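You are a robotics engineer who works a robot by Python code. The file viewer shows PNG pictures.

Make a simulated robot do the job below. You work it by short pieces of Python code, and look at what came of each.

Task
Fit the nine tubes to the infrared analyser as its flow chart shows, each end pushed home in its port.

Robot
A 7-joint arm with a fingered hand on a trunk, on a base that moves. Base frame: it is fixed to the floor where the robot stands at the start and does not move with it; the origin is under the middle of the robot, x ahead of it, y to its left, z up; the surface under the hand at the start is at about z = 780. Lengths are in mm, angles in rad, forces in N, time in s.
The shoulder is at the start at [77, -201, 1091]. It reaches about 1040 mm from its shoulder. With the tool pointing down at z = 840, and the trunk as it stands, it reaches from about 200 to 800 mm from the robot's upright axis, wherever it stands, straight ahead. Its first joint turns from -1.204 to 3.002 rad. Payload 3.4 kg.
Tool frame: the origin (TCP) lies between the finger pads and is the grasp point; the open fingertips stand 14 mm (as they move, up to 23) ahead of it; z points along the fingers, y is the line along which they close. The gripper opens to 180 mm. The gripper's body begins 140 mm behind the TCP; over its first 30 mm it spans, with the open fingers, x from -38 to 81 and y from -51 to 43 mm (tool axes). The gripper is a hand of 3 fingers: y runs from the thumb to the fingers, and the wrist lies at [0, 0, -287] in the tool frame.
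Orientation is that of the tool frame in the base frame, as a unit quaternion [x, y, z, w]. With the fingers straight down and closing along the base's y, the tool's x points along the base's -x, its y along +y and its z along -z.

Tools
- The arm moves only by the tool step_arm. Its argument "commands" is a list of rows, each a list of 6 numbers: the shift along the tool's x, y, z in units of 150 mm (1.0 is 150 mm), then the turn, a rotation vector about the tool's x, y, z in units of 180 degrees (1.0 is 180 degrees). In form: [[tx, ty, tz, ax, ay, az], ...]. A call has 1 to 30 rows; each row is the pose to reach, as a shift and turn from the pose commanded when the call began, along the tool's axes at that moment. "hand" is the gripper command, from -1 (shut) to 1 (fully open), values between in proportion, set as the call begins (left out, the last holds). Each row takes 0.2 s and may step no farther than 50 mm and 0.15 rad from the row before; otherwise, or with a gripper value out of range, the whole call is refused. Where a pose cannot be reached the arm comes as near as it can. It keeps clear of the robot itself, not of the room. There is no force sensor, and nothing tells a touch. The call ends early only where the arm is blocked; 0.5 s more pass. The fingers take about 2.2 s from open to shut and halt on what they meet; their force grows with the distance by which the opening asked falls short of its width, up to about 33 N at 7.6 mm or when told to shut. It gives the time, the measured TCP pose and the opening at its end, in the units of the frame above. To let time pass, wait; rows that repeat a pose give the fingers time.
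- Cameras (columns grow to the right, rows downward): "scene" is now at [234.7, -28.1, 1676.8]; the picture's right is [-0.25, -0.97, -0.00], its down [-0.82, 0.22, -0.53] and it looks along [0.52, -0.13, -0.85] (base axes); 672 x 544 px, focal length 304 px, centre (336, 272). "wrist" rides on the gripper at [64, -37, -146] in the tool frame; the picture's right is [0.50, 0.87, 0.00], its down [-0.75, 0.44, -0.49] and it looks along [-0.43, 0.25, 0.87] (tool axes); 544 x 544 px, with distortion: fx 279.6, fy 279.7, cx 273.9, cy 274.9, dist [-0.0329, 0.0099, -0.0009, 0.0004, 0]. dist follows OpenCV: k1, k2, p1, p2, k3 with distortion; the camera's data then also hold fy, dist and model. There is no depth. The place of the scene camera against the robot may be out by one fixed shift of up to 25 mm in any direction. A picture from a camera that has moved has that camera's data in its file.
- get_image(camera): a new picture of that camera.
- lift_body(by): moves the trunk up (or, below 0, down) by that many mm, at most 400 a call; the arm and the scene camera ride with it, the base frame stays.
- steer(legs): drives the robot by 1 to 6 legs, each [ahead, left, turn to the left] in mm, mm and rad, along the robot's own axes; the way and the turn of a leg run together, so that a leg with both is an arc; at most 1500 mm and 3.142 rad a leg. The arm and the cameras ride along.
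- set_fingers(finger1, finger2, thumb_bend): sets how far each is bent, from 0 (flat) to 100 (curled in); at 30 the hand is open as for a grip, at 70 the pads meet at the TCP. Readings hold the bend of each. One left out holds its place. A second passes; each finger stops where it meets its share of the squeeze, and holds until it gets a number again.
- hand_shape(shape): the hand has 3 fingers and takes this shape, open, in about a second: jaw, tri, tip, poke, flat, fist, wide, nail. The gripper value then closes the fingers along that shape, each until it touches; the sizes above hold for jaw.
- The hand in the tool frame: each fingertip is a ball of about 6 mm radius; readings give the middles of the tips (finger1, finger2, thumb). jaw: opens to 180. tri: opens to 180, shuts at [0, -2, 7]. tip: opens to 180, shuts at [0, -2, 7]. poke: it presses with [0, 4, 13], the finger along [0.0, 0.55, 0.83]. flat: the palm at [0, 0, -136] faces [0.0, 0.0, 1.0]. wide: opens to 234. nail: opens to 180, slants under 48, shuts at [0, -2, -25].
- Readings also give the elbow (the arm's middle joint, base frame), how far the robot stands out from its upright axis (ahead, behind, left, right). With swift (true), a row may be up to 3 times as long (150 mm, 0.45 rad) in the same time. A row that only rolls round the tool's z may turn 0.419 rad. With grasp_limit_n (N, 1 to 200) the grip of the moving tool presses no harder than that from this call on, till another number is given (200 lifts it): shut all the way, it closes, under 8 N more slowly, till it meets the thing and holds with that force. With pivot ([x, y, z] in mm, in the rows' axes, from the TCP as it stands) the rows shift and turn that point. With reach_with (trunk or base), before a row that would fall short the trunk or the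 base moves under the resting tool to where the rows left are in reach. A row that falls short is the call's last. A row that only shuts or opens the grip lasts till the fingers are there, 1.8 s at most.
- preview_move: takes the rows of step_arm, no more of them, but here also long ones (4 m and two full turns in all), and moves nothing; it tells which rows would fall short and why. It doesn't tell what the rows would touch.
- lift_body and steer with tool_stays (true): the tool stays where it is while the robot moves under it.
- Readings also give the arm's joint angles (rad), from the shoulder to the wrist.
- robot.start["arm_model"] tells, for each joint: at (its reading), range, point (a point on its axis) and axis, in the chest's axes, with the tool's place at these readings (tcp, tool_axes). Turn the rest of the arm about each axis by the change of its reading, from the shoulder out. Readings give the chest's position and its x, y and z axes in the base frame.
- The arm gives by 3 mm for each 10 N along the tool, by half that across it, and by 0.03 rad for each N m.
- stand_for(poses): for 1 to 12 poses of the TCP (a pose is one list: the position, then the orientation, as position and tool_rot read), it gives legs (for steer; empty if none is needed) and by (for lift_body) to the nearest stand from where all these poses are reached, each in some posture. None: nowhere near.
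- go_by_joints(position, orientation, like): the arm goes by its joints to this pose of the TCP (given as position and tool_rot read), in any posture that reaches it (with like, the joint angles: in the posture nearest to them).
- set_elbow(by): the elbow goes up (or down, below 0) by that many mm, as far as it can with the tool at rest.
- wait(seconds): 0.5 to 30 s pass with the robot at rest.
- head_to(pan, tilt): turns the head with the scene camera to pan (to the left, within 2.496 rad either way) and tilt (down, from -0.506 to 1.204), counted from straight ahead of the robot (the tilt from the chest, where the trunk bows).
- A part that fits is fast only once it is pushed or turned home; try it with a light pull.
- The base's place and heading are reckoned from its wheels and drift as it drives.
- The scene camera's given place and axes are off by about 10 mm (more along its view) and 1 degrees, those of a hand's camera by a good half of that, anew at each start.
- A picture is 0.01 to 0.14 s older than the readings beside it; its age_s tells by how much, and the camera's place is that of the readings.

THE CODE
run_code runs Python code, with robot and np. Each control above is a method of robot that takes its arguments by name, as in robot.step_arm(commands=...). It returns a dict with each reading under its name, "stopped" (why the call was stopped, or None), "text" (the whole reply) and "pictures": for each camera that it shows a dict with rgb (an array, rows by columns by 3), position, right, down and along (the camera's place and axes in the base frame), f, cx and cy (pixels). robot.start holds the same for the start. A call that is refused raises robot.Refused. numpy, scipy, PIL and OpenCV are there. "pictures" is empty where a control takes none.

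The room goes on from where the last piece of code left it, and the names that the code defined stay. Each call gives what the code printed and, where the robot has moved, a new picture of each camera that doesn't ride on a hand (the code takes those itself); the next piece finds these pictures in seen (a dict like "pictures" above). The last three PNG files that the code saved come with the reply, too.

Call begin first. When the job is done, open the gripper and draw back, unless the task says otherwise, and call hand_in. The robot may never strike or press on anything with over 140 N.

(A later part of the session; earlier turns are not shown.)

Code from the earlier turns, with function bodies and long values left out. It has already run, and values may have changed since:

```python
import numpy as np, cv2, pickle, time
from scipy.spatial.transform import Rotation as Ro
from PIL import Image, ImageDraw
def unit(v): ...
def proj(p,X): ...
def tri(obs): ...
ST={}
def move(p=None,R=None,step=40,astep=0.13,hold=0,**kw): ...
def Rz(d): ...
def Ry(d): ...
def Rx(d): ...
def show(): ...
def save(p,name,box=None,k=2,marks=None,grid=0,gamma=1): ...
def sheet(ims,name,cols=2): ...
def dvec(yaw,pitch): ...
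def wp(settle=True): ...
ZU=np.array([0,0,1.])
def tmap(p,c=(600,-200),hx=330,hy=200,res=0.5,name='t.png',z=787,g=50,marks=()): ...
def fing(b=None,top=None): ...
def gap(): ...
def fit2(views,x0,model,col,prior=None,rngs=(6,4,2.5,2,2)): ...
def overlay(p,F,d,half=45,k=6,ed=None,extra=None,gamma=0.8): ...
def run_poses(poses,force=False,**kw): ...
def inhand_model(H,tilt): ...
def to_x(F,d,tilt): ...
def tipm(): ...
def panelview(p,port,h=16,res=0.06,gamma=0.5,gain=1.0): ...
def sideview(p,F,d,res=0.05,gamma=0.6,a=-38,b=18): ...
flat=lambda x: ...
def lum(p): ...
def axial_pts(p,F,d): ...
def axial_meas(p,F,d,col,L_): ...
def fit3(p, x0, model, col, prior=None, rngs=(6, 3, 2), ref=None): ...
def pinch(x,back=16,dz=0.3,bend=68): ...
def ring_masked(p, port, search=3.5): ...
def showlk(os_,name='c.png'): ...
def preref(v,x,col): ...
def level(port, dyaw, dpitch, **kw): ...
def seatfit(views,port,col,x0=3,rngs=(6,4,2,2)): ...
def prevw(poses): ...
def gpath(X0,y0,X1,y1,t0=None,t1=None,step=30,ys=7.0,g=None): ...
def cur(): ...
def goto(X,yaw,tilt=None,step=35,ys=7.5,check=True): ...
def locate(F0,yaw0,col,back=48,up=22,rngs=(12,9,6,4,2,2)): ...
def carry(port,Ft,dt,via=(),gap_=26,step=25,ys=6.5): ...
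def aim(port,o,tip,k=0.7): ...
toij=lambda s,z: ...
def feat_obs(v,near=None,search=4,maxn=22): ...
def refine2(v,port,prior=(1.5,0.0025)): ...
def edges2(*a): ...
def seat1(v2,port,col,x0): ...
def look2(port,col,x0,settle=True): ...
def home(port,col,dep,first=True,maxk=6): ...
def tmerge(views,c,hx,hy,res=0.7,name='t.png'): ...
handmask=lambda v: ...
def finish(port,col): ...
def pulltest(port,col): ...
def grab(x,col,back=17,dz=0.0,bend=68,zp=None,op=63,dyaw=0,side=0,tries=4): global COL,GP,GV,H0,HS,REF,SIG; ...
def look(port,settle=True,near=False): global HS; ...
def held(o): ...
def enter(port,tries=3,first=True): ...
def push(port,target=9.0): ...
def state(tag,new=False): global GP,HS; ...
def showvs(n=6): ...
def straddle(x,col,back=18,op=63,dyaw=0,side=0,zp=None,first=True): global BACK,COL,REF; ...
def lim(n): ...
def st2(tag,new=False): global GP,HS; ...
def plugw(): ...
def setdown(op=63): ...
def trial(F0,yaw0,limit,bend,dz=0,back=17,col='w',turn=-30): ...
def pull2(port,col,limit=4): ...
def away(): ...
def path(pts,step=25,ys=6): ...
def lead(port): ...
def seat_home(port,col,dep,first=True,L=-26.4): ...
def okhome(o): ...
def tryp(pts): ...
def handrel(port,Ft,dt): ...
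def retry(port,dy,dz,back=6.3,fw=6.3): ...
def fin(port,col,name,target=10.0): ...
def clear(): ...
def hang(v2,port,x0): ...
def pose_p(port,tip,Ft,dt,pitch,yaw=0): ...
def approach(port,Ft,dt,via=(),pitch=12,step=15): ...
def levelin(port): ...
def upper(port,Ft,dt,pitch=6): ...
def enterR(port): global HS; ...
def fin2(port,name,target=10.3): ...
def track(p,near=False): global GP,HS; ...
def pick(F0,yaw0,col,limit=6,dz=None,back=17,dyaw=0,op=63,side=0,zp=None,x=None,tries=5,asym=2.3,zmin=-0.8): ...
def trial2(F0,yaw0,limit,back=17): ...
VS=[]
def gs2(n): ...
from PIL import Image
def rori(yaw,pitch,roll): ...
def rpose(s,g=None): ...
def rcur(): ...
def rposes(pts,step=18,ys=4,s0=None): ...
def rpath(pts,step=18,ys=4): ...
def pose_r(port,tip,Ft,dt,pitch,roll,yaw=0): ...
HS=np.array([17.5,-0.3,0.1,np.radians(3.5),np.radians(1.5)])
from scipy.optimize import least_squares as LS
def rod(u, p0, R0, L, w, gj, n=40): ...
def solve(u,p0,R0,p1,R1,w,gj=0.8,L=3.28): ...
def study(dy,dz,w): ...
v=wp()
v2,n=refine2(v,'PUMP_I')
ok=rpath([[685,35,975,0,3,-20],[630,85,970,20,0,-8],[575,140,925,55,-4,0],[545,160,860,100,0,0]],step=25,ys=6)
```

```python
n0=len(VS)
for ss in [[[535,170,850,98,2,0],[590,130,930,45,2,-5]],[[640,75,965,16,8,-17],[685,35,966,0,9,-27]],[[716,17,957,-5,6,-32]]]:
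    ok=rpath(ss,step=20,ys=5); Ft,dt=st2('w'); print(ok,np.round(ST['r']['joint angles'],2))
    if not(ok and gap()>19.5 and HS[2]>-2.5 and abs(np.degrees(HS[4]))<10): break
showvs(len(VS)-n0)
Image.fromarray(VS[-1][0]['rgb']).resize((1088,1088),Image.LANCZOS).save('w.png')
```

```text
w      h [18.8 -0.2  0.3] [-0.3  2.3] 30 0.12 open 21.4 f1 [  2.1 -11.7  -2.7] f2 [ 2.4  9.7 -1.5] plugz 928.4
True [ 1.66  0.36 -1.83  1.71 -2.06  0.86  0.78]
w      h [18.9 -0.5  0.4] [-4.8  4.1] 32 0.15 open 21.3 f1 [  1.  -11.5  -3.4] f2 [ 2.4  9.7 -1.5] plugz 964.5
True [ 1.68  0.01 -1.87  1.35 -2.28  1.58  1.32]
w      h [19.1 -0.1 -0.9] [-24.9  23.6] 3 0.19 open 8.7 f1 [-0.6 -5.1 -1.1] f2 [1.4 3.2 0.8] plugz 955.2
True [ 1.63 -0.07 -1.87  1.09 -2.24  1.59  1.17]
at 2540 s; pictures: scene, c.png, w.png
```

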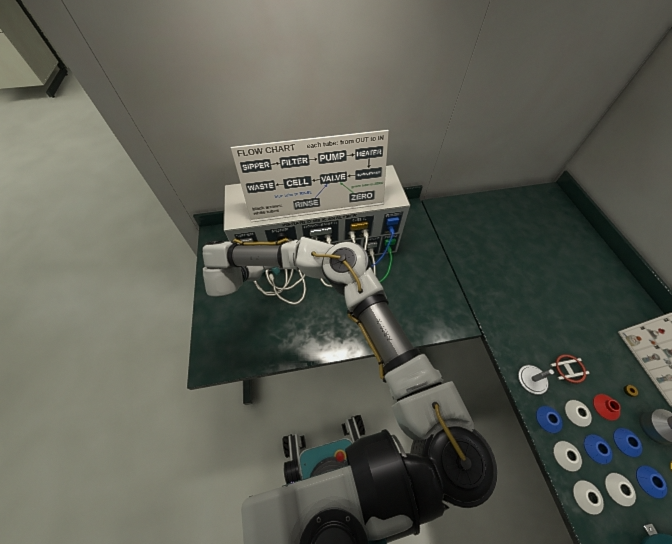

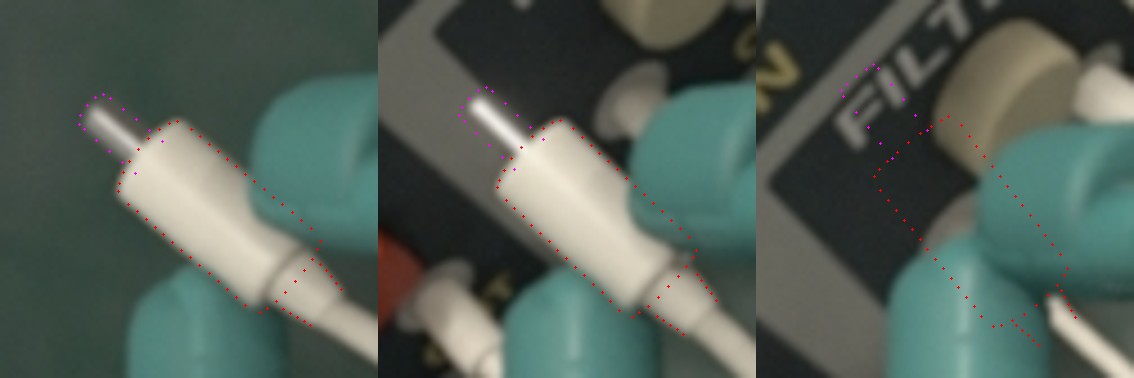

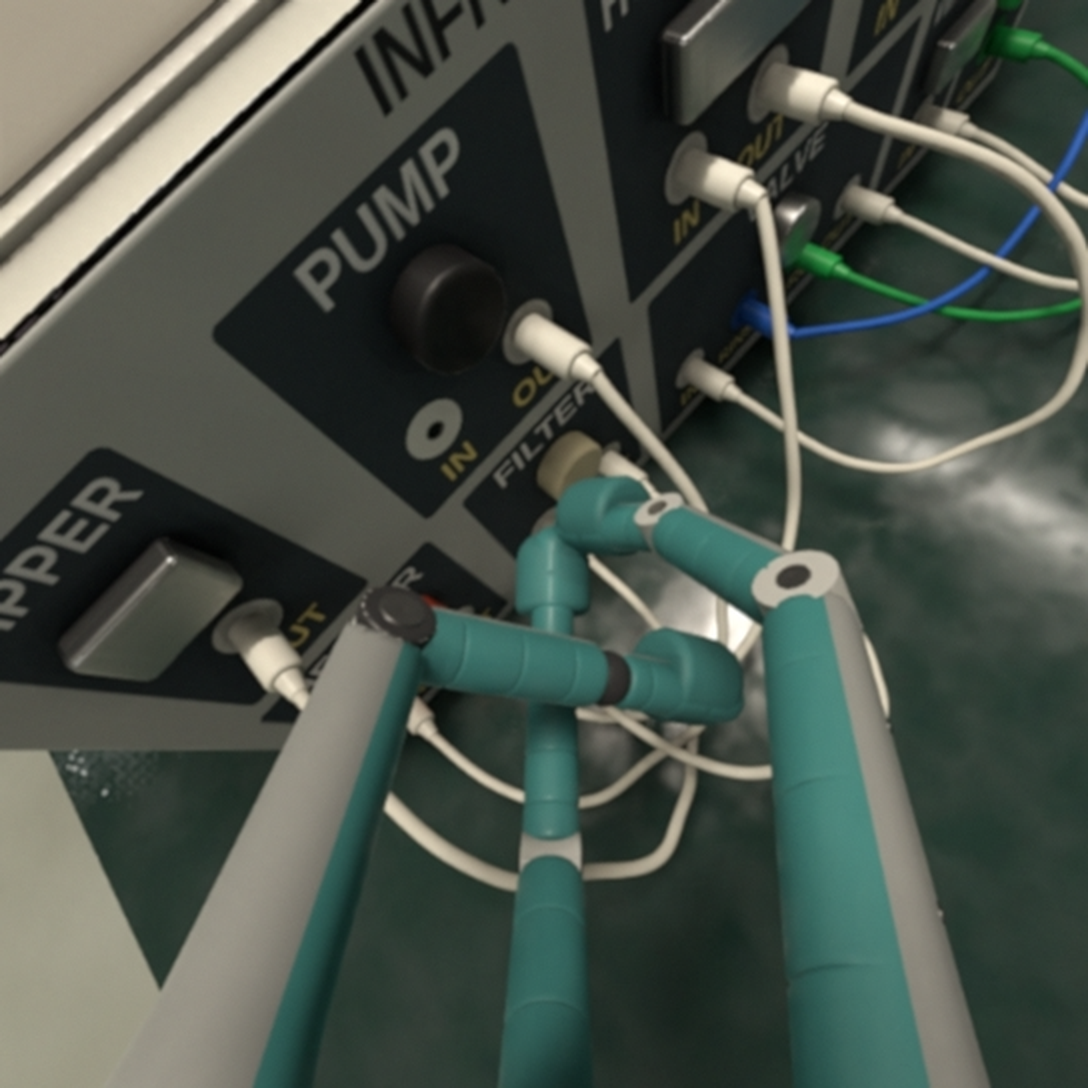

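```python
fing(63); ok=rpath([[660,50,1000,0,-3,-10],[600,110,985,5,-8,0]],step=25,ys=6); print(ok)
va=wp(); Image.fromarray(va['rgb']).resize((1088,1088),Image.LANCZOS).save('w.png')
ok=rpath([[560,170,930,-5,0,0]],step=25,ys=6); print(ok)
vb=wp(); Image.fromarray(vb['rgb']).resize((1088,1088),Image.LANCZOS).save('w2.png')
```

```text
True
True
at 2546 s; pictures: scene, w.png, w2.png
```

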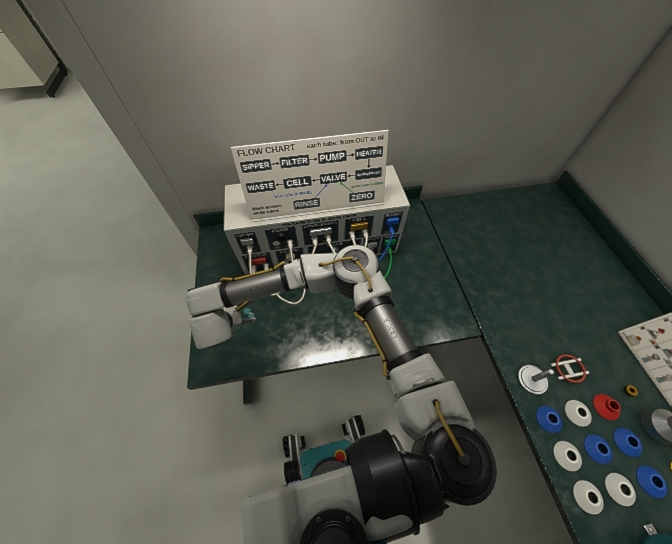

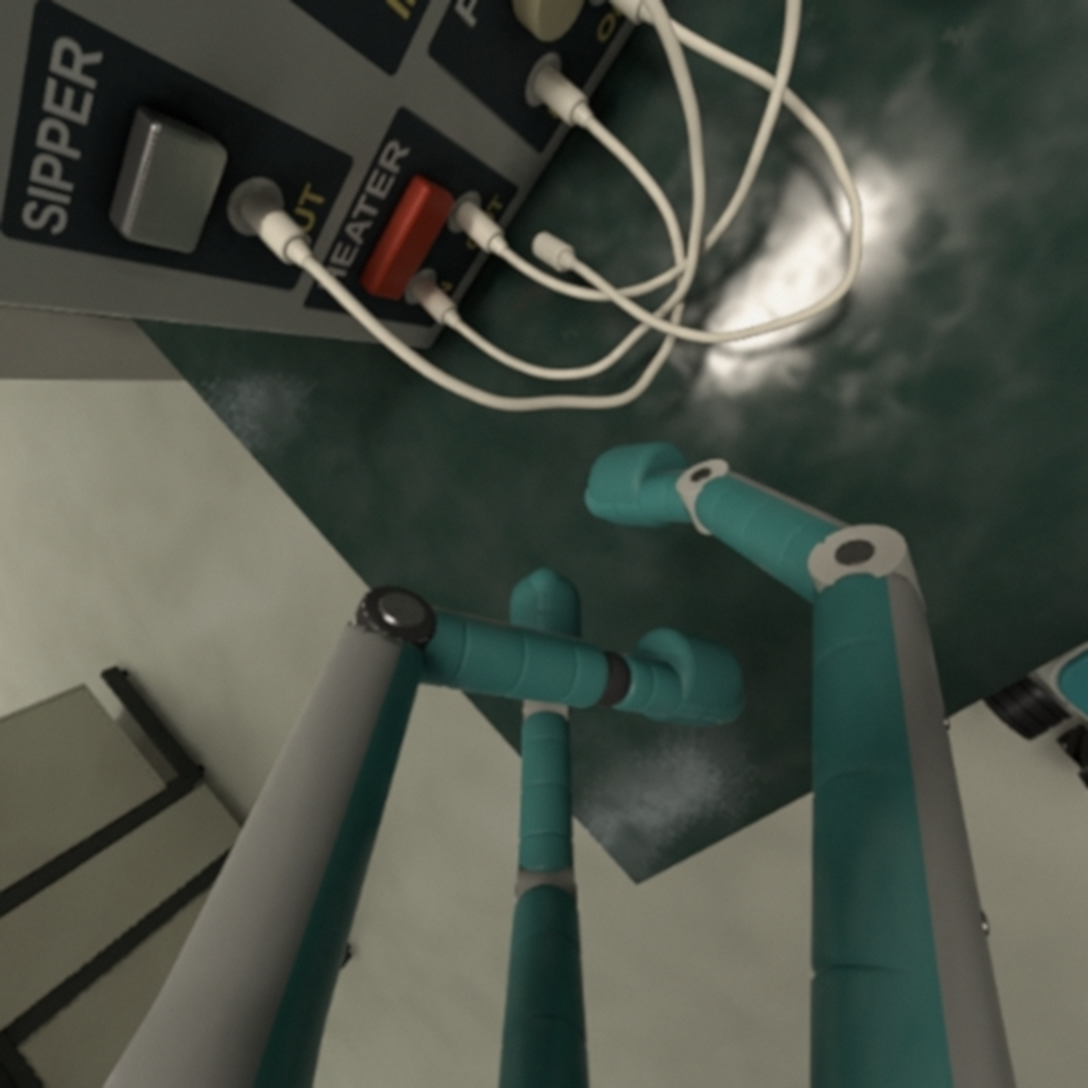

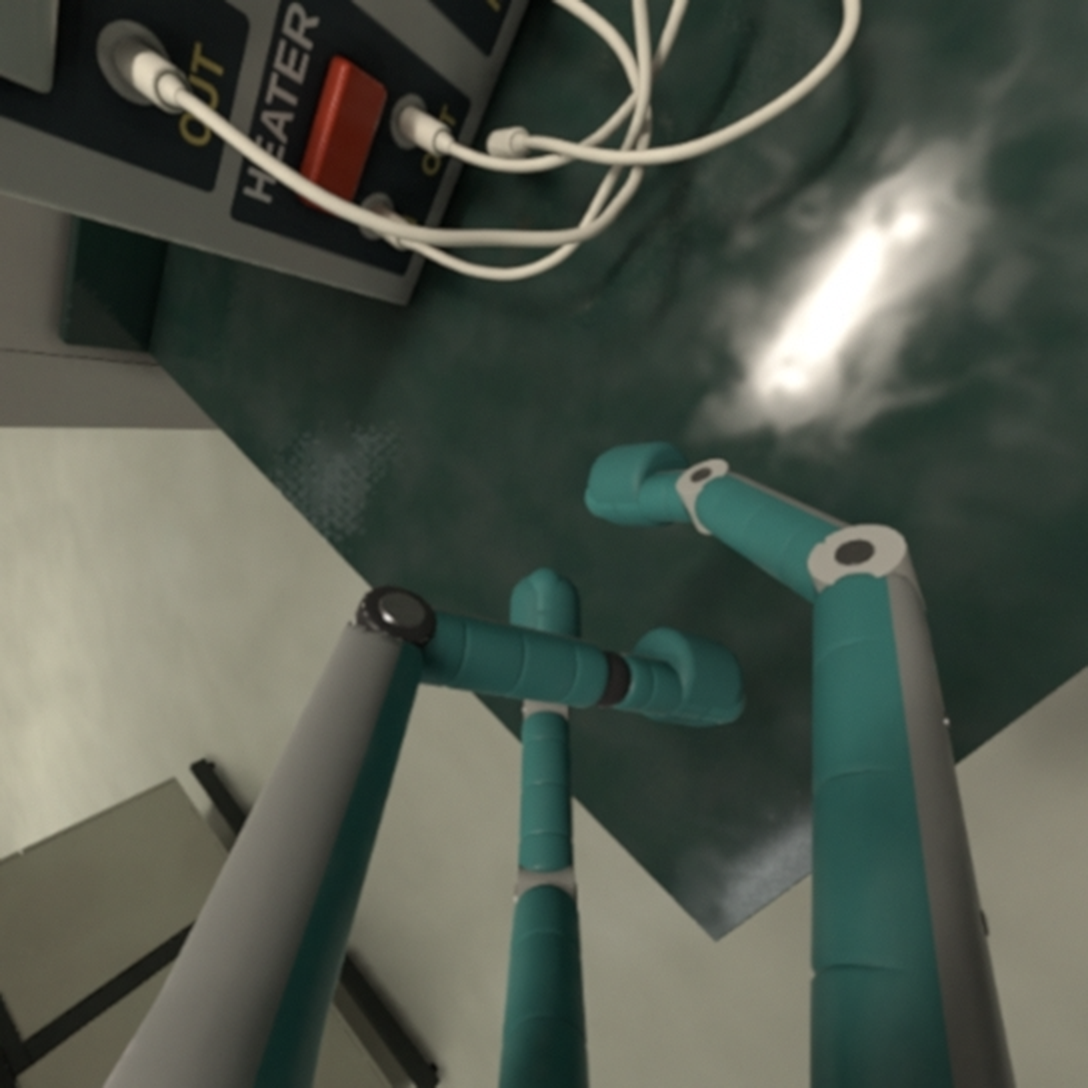

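```python
print(gs2('tri')); print(gs2('ray'))
sheet([save(va,None,box=[230,90,370,190],k=7,gamma=0.8),save(vb,None,box=[200,30,340,130],k=7,gamma=0.8)],'c.png',2)
```

```text
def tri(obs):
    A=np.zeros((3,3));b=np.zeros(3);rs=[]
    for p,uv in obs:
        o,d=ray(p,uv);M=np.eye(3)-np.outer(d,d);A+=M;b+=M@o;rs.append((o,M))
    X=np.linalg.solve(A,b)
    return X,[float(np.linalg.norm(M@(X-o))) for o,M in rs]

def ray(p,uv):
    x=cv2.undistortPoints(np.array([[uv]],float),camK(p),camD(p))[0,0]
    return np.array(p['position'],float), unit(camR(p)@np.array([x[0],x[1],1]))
at 2546 s; pictures: c.png
```

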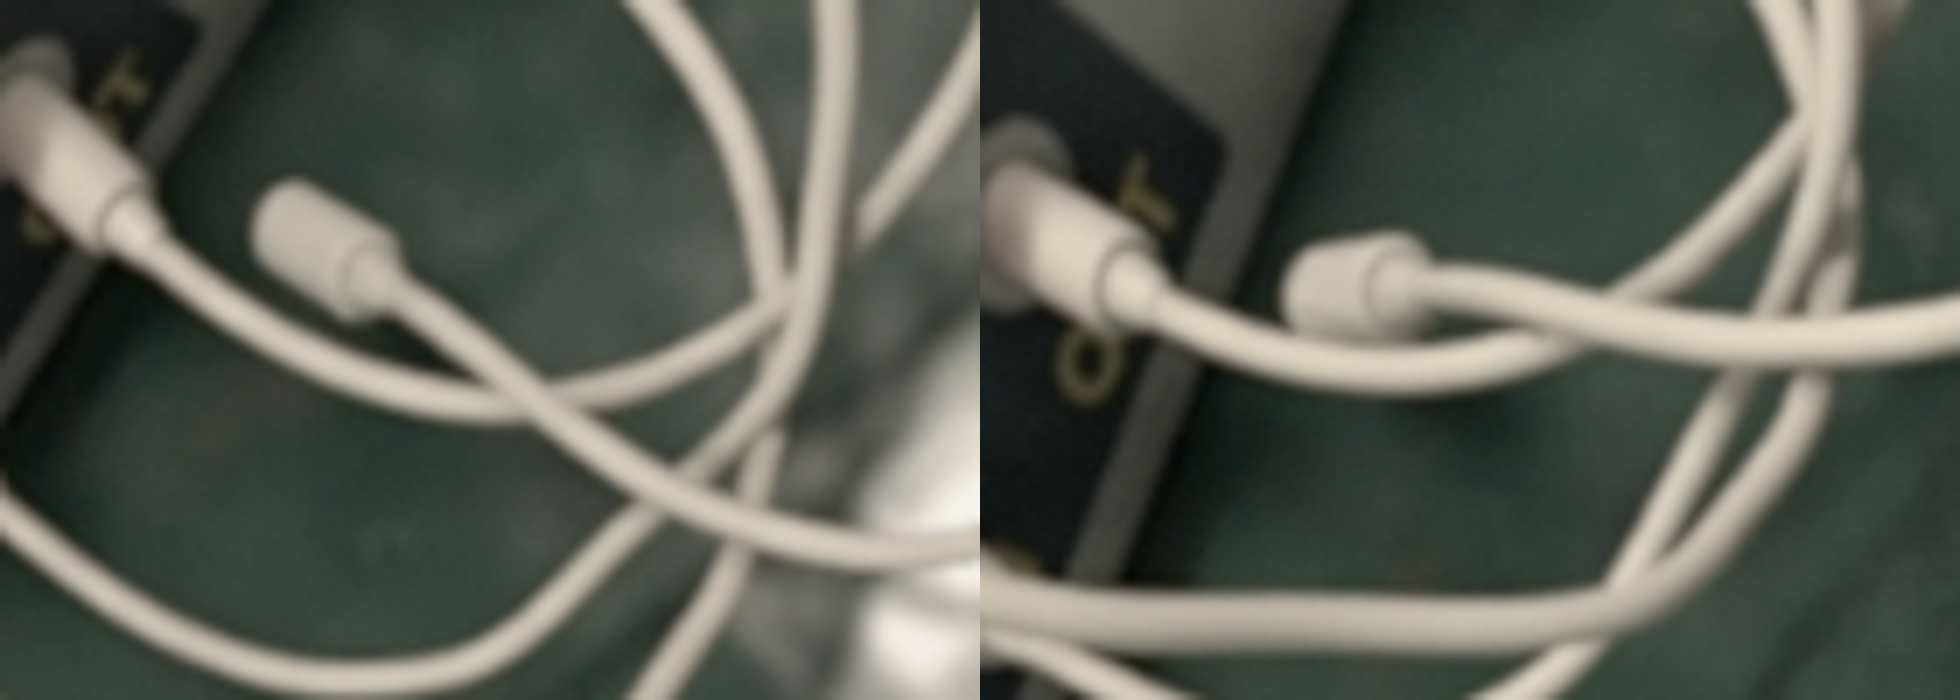

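```python
o5=np.array([-0.5,-0.5])
Ff=tri([(va,(270.7,121.4)+o5),(vb,(247.9,72.1)+o5)]); Fr=tri([(va,(282.9,129.3)+o5),(vb,(259.6,70.7)+o5)]); print(Ff,Fr)
d=unit(Ff[0]-Fr[0]); x0=np.r_[Fr[0]+26*d,np.arctan2(d[1],d[0]),np.arcsin(d[2])]
free=lambda x:(np.array(x[:3]),dvec(x[3],x[4]))
try:
    xx,info=fit2([va,vb],x0,free,'w',rngs=(4,3,2,2)); print(xx[:3].round(1),np.degrees(xx[3:]).round(1),info['n'],info['med'])
    sheet([overlay(p_,*free(xx),half=35,k=7) for p_ in (va,vb)],'c.png',2)
except Exception as e: print('fit',e)
# tube trace: points in view b matched to a polyline in view a
pa=np.array([(575,264),(615,294),(650,319),(700,337),(740,335),(800,317),(840,295),(855,265),(855,215),(842,165),(815,125),(775,88),(720,55),(680,32)])/2
pb=np.array([(528,141),(580,151),(640,157),(700,146),(760,120),(810,84),(845,40),(852,5)])/2
t=np.linspace(0,len(pa)-1,400); PA=np.c_[np.interp(t,range(len(pa)),pa[:,0]),np.interp(t,range(len(pa)),pa[:,1])]
for uv in pb:
    rs=[tri([(va,a_),(vb,uv)]) for a_ in PA]; e_=np.array([r_[1][0] for r_ in rs]); 
    ks=[k for k in range(1,399) if e_[k]<=e_[k-1] and e_[k]<=e_[k+1] and e_[k]<1.5]
    print(uv,[(rs[k][0].round(0).tolist(),round(e_[k],1)) for k in ks])
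```

```text
(array([749.507,  60.692, 803.009]), [0.8144566508239565, 0.8144566508238483]) (array([724.717,  57.75 , 815.926]), [0.3797500306467659, 0.3797500306466811])
[749.2  60.8 800.4] [  6.4 -29.6] 73 0.17371120240808713
[264.   70.5] []
[290.   75.5] [([679.0, 55.0, 829.0], np.float64(0.1))]
[320.   78.5] [([645.0, 49.0, 836.0], np.float64(0.2))]
[350.  73.] [([622.0, 38.0, 835.0], np.float64(0.1))]
[380.  60.] [([608.0, 21.0, 827.0], np.float64(0.0)), ([1344.0, -562.0, -958.0], np.float64(0.3))]
[405.  42.] [([598.0, 4.0, 824.0], np.float64(0.1)), ([799.0, -208.0, 276.0], np.float64(0.2))]
[422.5  20. ] [([594.0, -11.0, 823.0], np.float64(0.0)), ([657.0, -91.0, 645.0], np.float64(0.0))]
[426.    2.5] [([596.0, -18.0, 829.0], np.float64(0.0)), ([619.0, -49.0, 767.0], np.float64(0.0))]
at 2546 s; pictures: c.png
```

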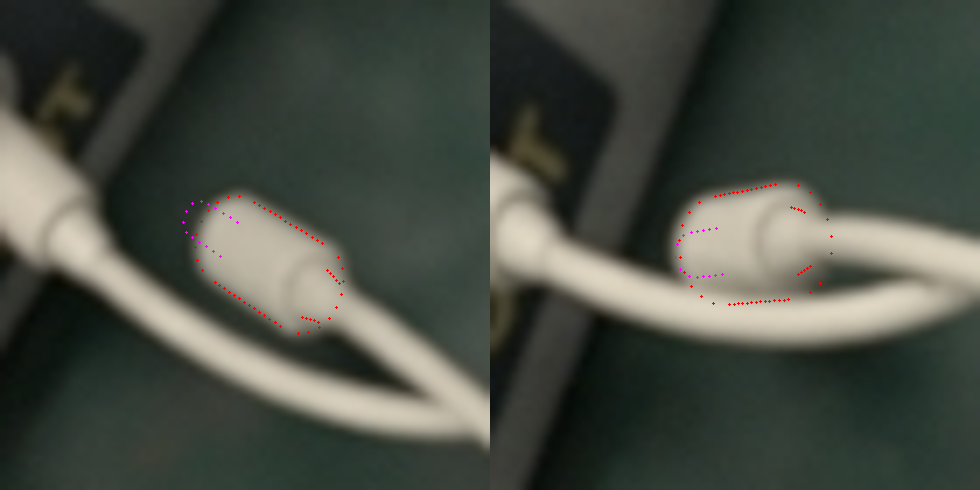

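```python
ok=rpath([[560,60,915,35,-5,0],[604,15,865,58,-3,0]],step=22,ys=6); print(ok,np.round(ST['r']['joint angles'],2))
vc=wp()
im=Image.fromarray(vc['rgb']).resize((1088,1088),Image.LANCZOS); D=ImageDraw.Draw(im)
for X in [(679,55,829),(645,49,836),(622,38,835),(608,21,827),(598,4,824),(594,-11,823)]:
    u=(np.array(proj(vc,np.array(X,float)))+0.5)*2; D.ellipse([u[0]-4,u[1]-4,u[0]+4,u[1]+4],outline=(255,0,0))
im.save('w.png')
```

```text
True [ 1.47  0.63 -1.79  1.56 -1.63  0.72 -0.08]
at 2549 s; pictures: scene, w.png
```

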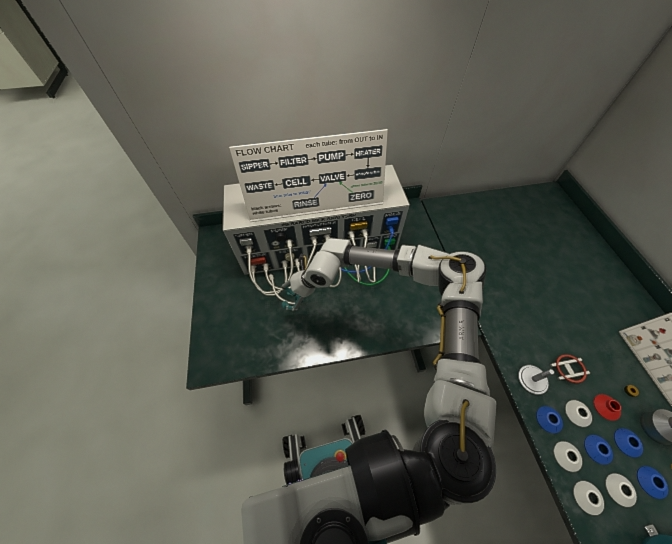

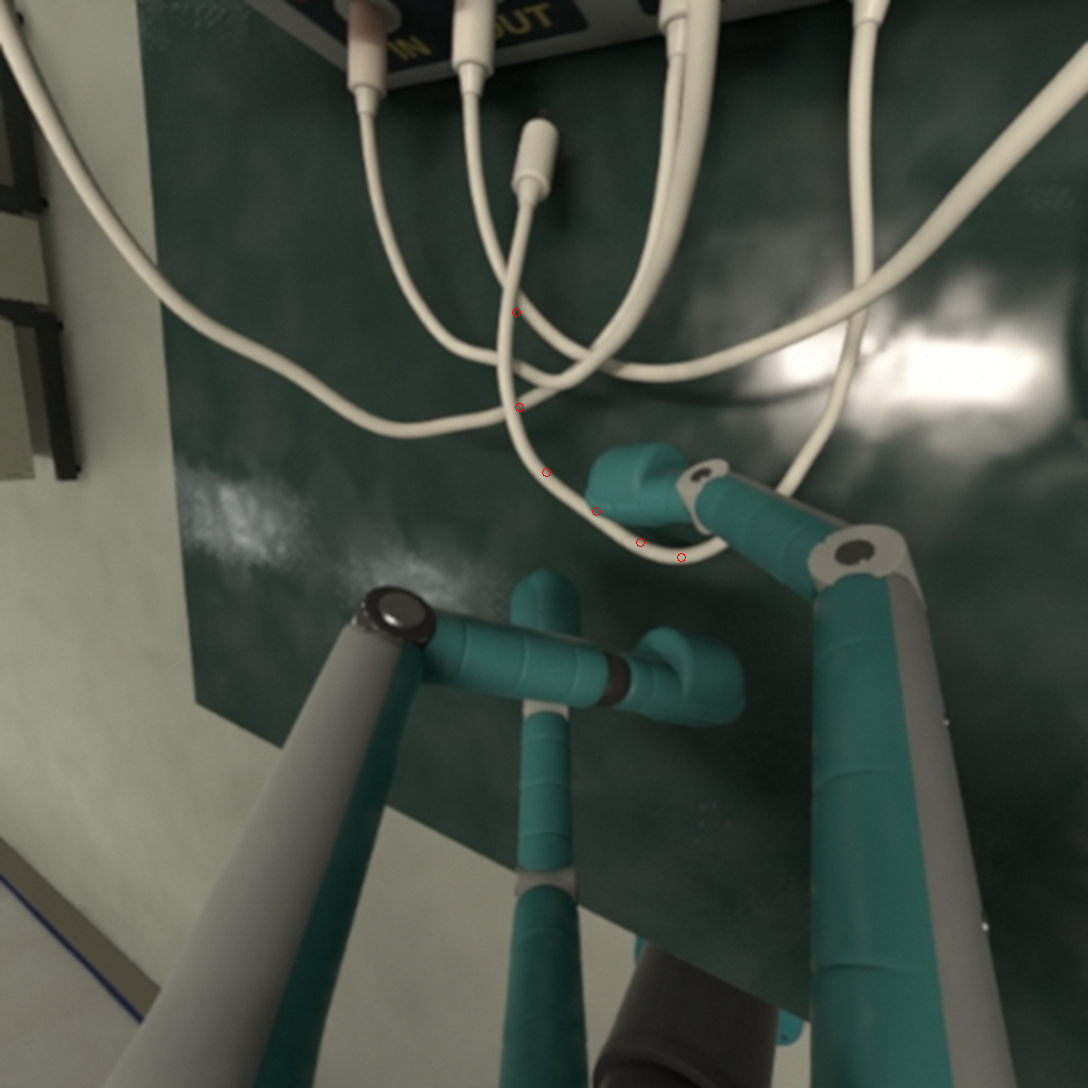

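```python
ok=rpath([[608,24,845,55,-3,0],[608,24,811,55,-3,0]],step=10,ys=6); v1=wp(); lim(5); fing(71); print(gap())
ok=rpath([[598,26,845,58,-3,0]],step=8,ys=6); v2_=wp()
sheet([Image.fromarray(p_['rgb']).resize((900,900),Image.LANCZOS) for p_ in (v1,v2_)],'w.png',2)
```

```text
13.534031180694095
at 2555 s; pictures: scene, w.png
```

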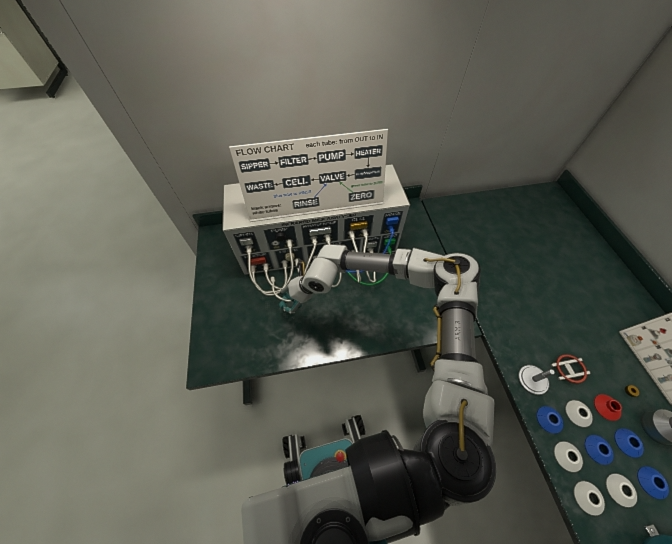

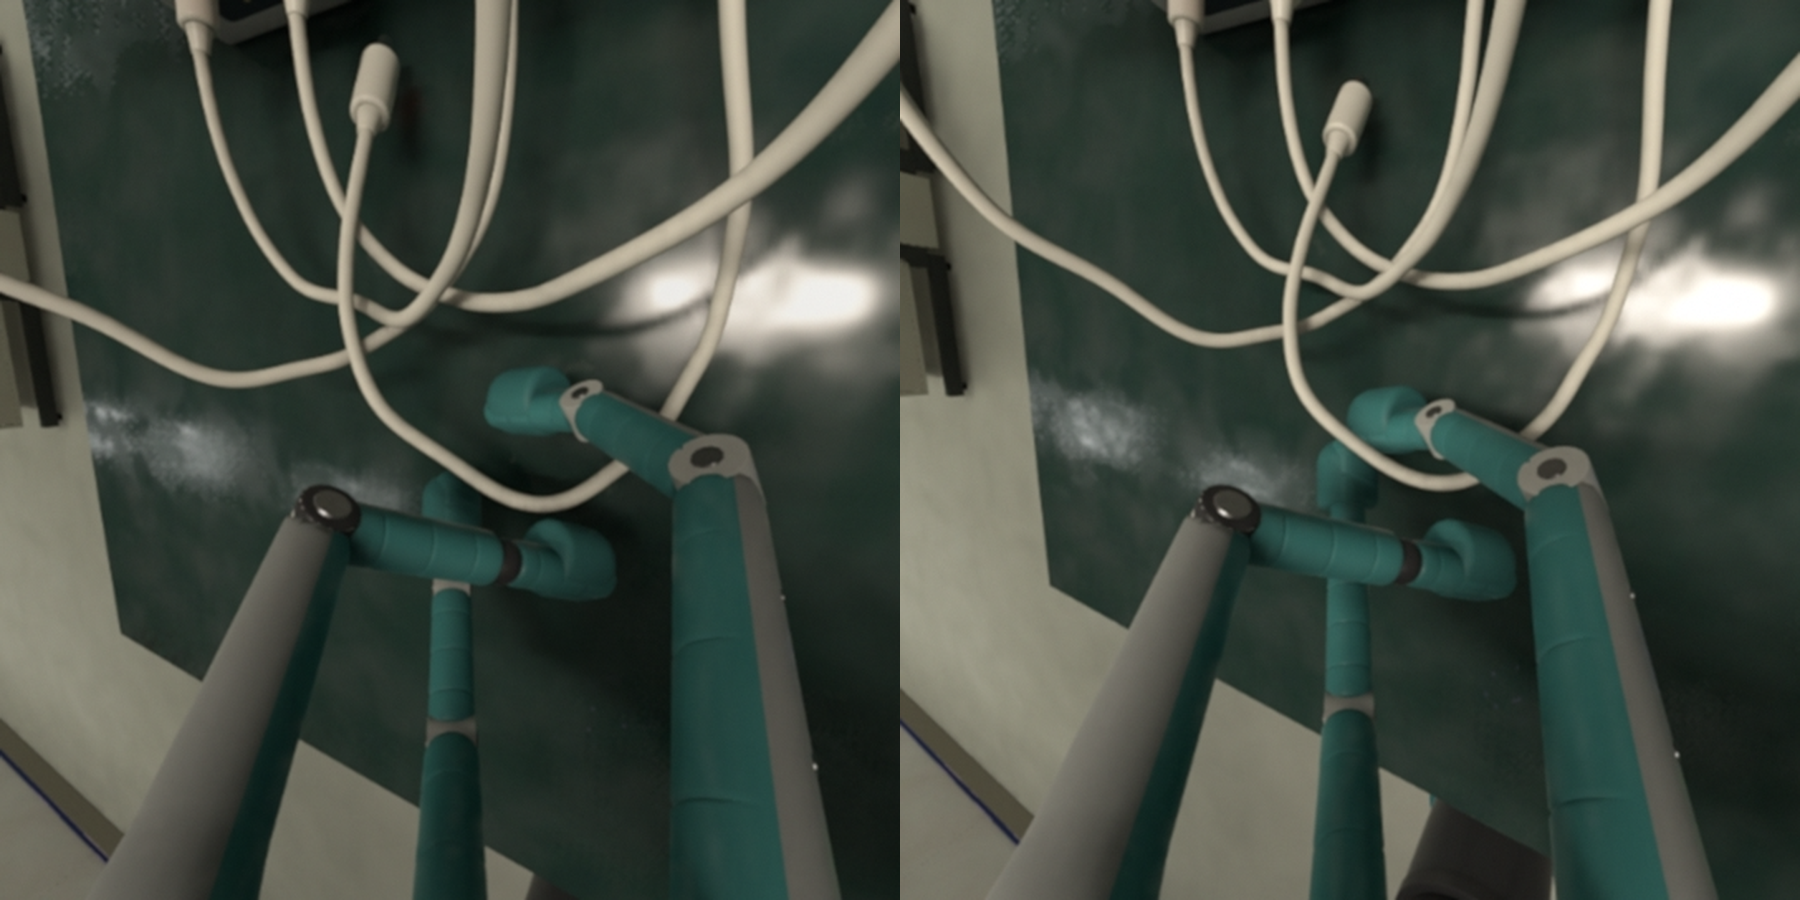

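```python
ok=rpath([[575,42,890,60,-3,0]],step=10,ys=4); v1=wp()
ok=rpath([[540,68,905,72,-5,0]],step=8,ys=4); v2_=wp(); print(np.round(ST['r']['joint angles'],2))
sheet([Image.fromarray(p_['rgb']).resize((900,900),Image.LANCZOS) for p_ in (v1,v2_)],'w.png',2)
```

```text
[ 1.54  0.58 -1.78  1.66 -1.54  0.82 -0.21]
at 2560 s; pictures: scene, w.png
```

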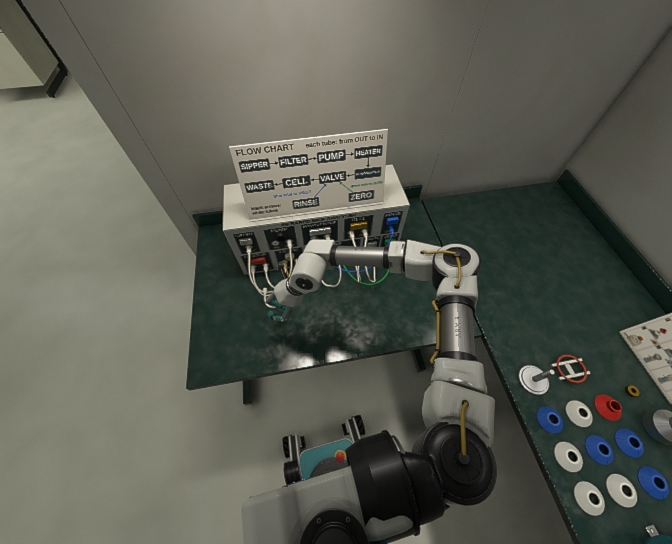

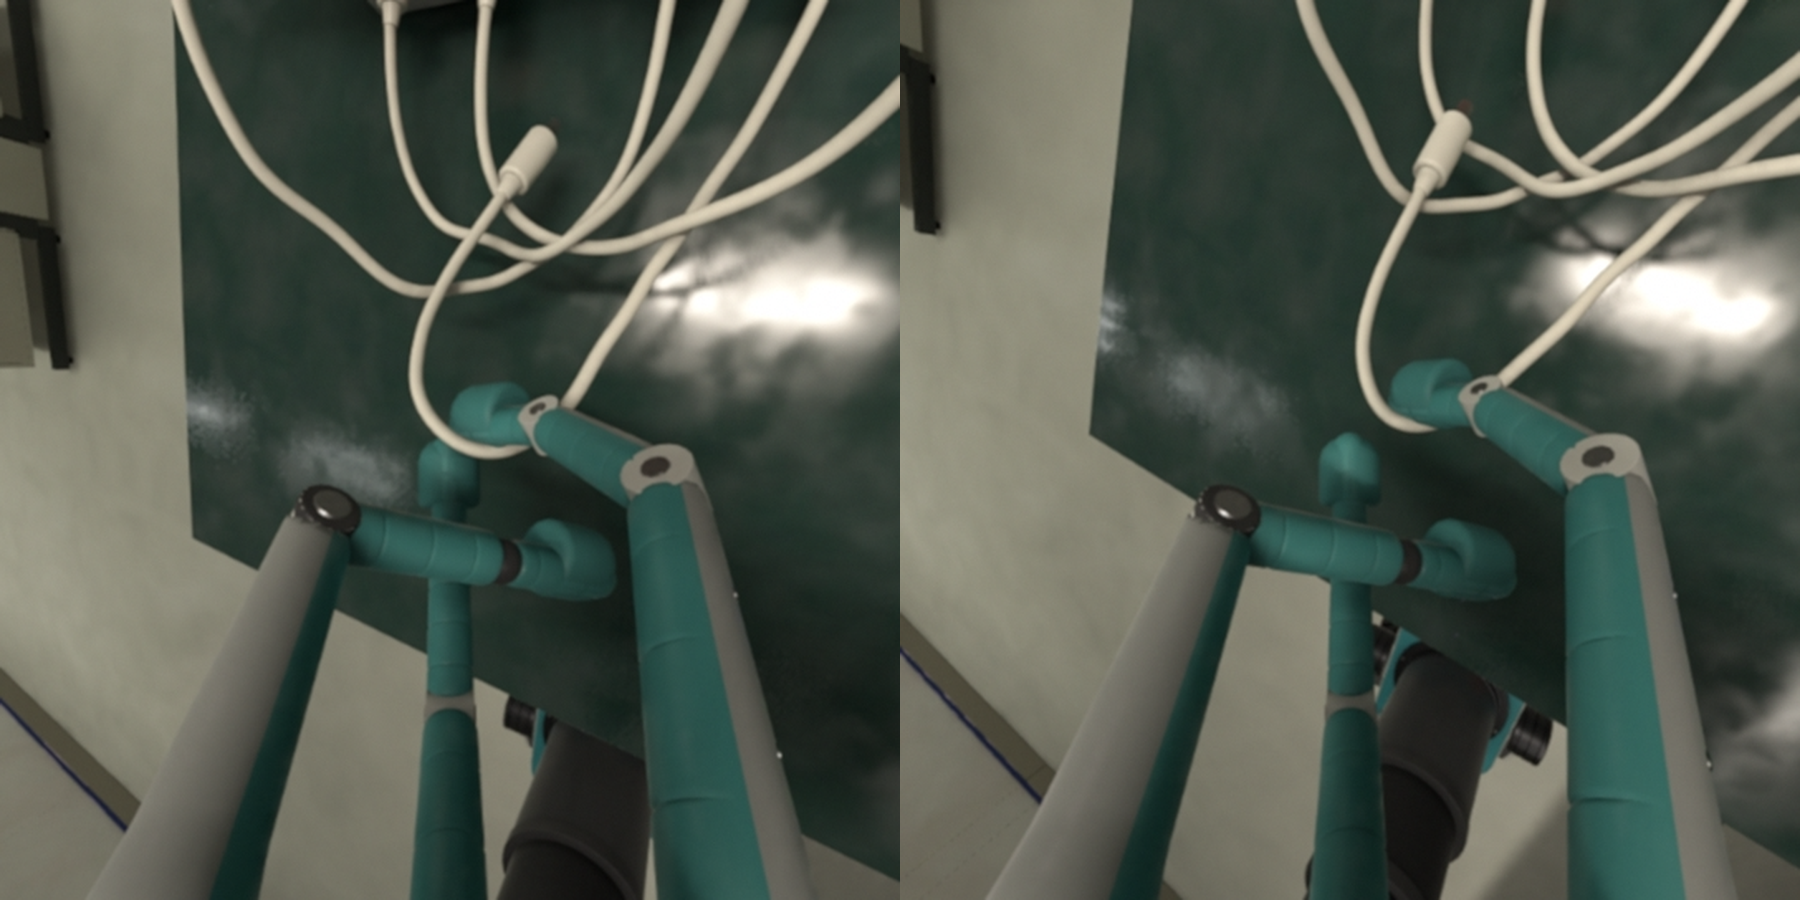

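```python
ok=rpath([[552,48,895,76,-5,0],[540,15,885,88,-5,0]],step=10,ys=4); v1=wp(); print(gap())
ok=rpath([[528,-25,865,108,-5,0]],step=10,ys=4); v2_=wp(); print(gap(),np.round(ST['r']['joint angles'],2))
sheet([Image.fromarray(p_['rgb']).resize((900,900),Image.LANCZOS) for p_ in (v1,v2_)],'w.png',2)
```

```text
12.014990636700473
8.407734534343957 [ 1.38  0.68 -1.69  1.43 -1.18  1.1  -1.31]
at 2565 s; pictures: scene, w.png
```

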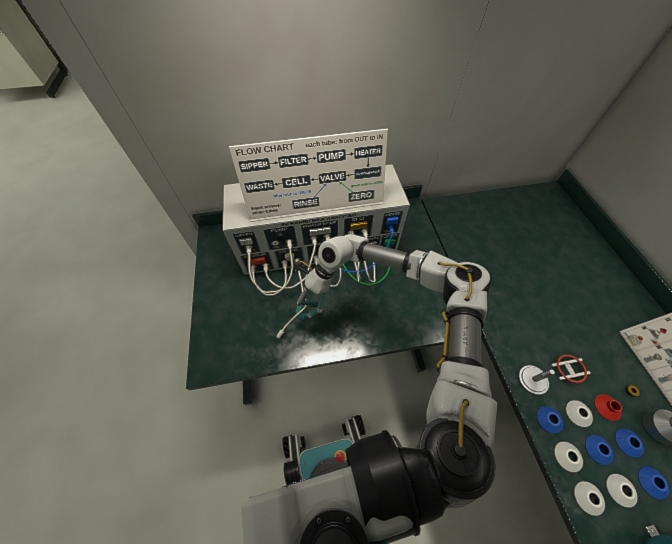

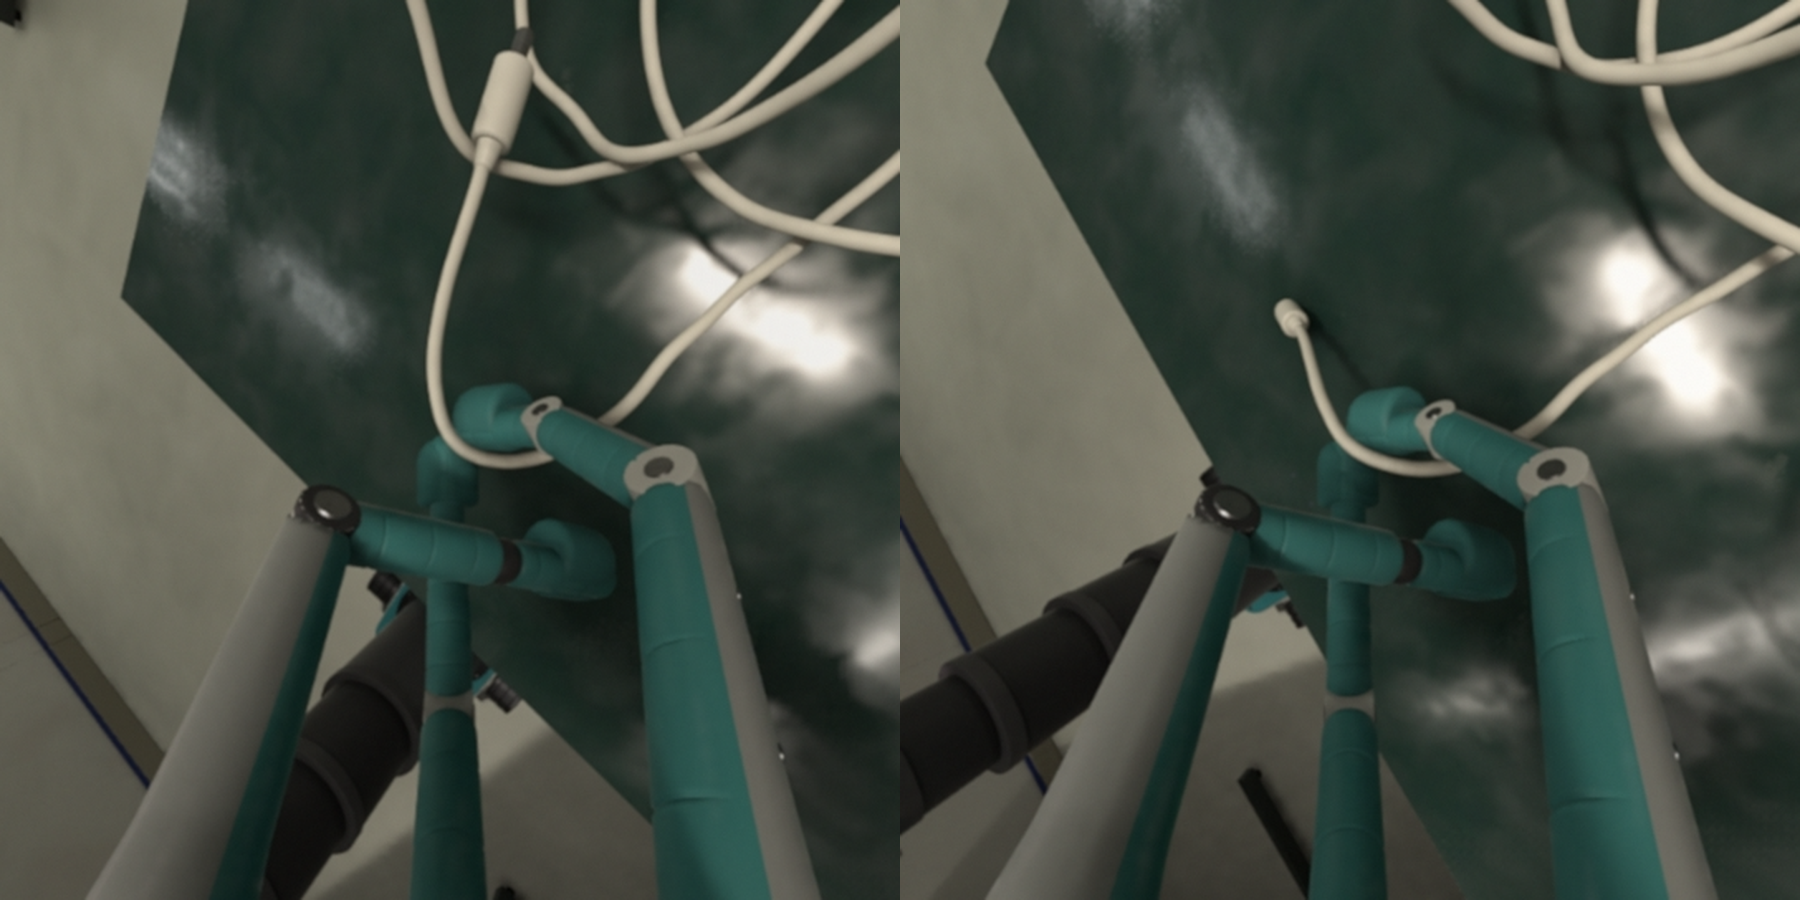

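```python
ok=rpath([[548,25,860,108,-3,0],[562,65,825,108,0,0],[565,72,795,108,0,0]],step=10,ys=4); fing(60)
ok=rpath([[565,72,850,108,0,0]],step=12); v=wp(); tmap(v,(540,110),150,110,0.35); show()
```

```text
p [564.6  74.5 859.2] z [-0.176  0.544 -0.82 ] w 49.7 bend [60.0, 60.0, 100.0] tips [[25.3, 13.9, 6.7], [-24.7, 14.5, 6.5], [-0.2, 53.2, -38.1]] q [1.302, 0.442, -1.635, 1.168, -1.126, 1.093, -1.361] elbow [372.8, -339.0, 1163.4] t 2572.3
at 2572 s; pictures: scene, t.png
```

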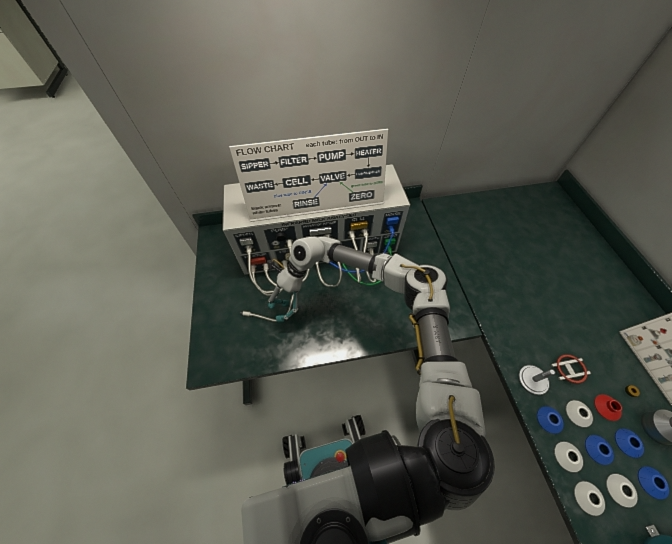

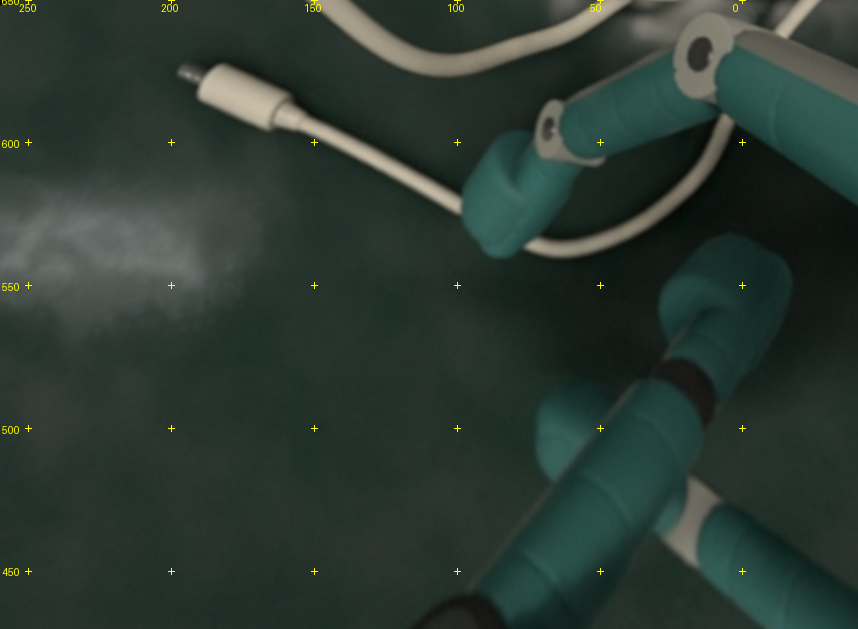

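```python
fing(69)
ok=rpath([[540,150,900,70,-8,0],[600,200,880,15,-15,0],[645,182,830,15,-15,0],[643,178,790.5,15,-15,0]],step=20,ys=6); print(ok); v1=wp()
ok=rpath([[610,186,790.5,15,-15,0],[565,190,790.5,25,-15,0]],step=8,ys=6); v2_=wp()
ok=rpath([[572,190,792,25,-15,0],[570,185,850,35,-10,0]],step=12,ys=6); fing(63)
v=wp(); tmap(v,(570,150),120,90,0.3); print(np.round(ST['r']['joint angles'],2))
```

```text
True
[ 1.65  0.06 -2.    1.4  -1.8   0.86  0.89]
at 2586 s; pictures: scene, t.png
```

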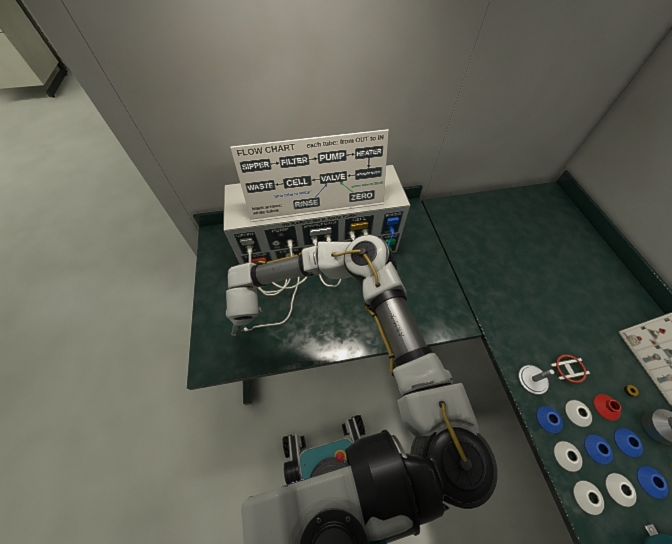

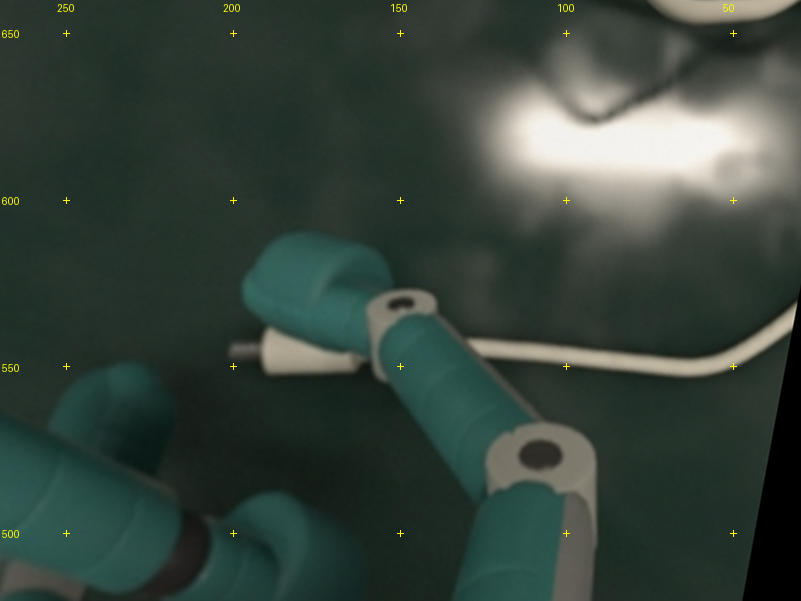

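```python
rpath([[545,160,860,88,-3,0]],step=20,ys=6)
Ft,dt=pick([555,189,789],90,'w',limit=10,dz=0.2,back=16.5,op=63,asym=1.8,zmin=-0.7,tries=7)
move(ST['cp']+ZU*12,step=5); Ft,dt=st2('up'); showvs(2)
```

```text
loc [555.4 186.6] 91.8 51 0.14 [[28, 9, 4, 10]]
 pre: z 787.9 lat -1.1 back 18.2 n 48 0.13
shut   h [16.  -0.3 -0.4] [ 0.3 -0.4] 35 0.06 open 21.8 f1 [  1.6 -11.5  -0.7] f2 [ 2.2 10.3 -0.3] plugz 789.0
up     h [15.8 -0.8 -0.4] [ 0.1 -0.3] 34 0.17 open 21.8 f1 [  1.5 -10.7  -2. ] f2 [ 2.  11.1 -1.9] plugz 798.6
at 2599 s; pictures: scene, c.png
```

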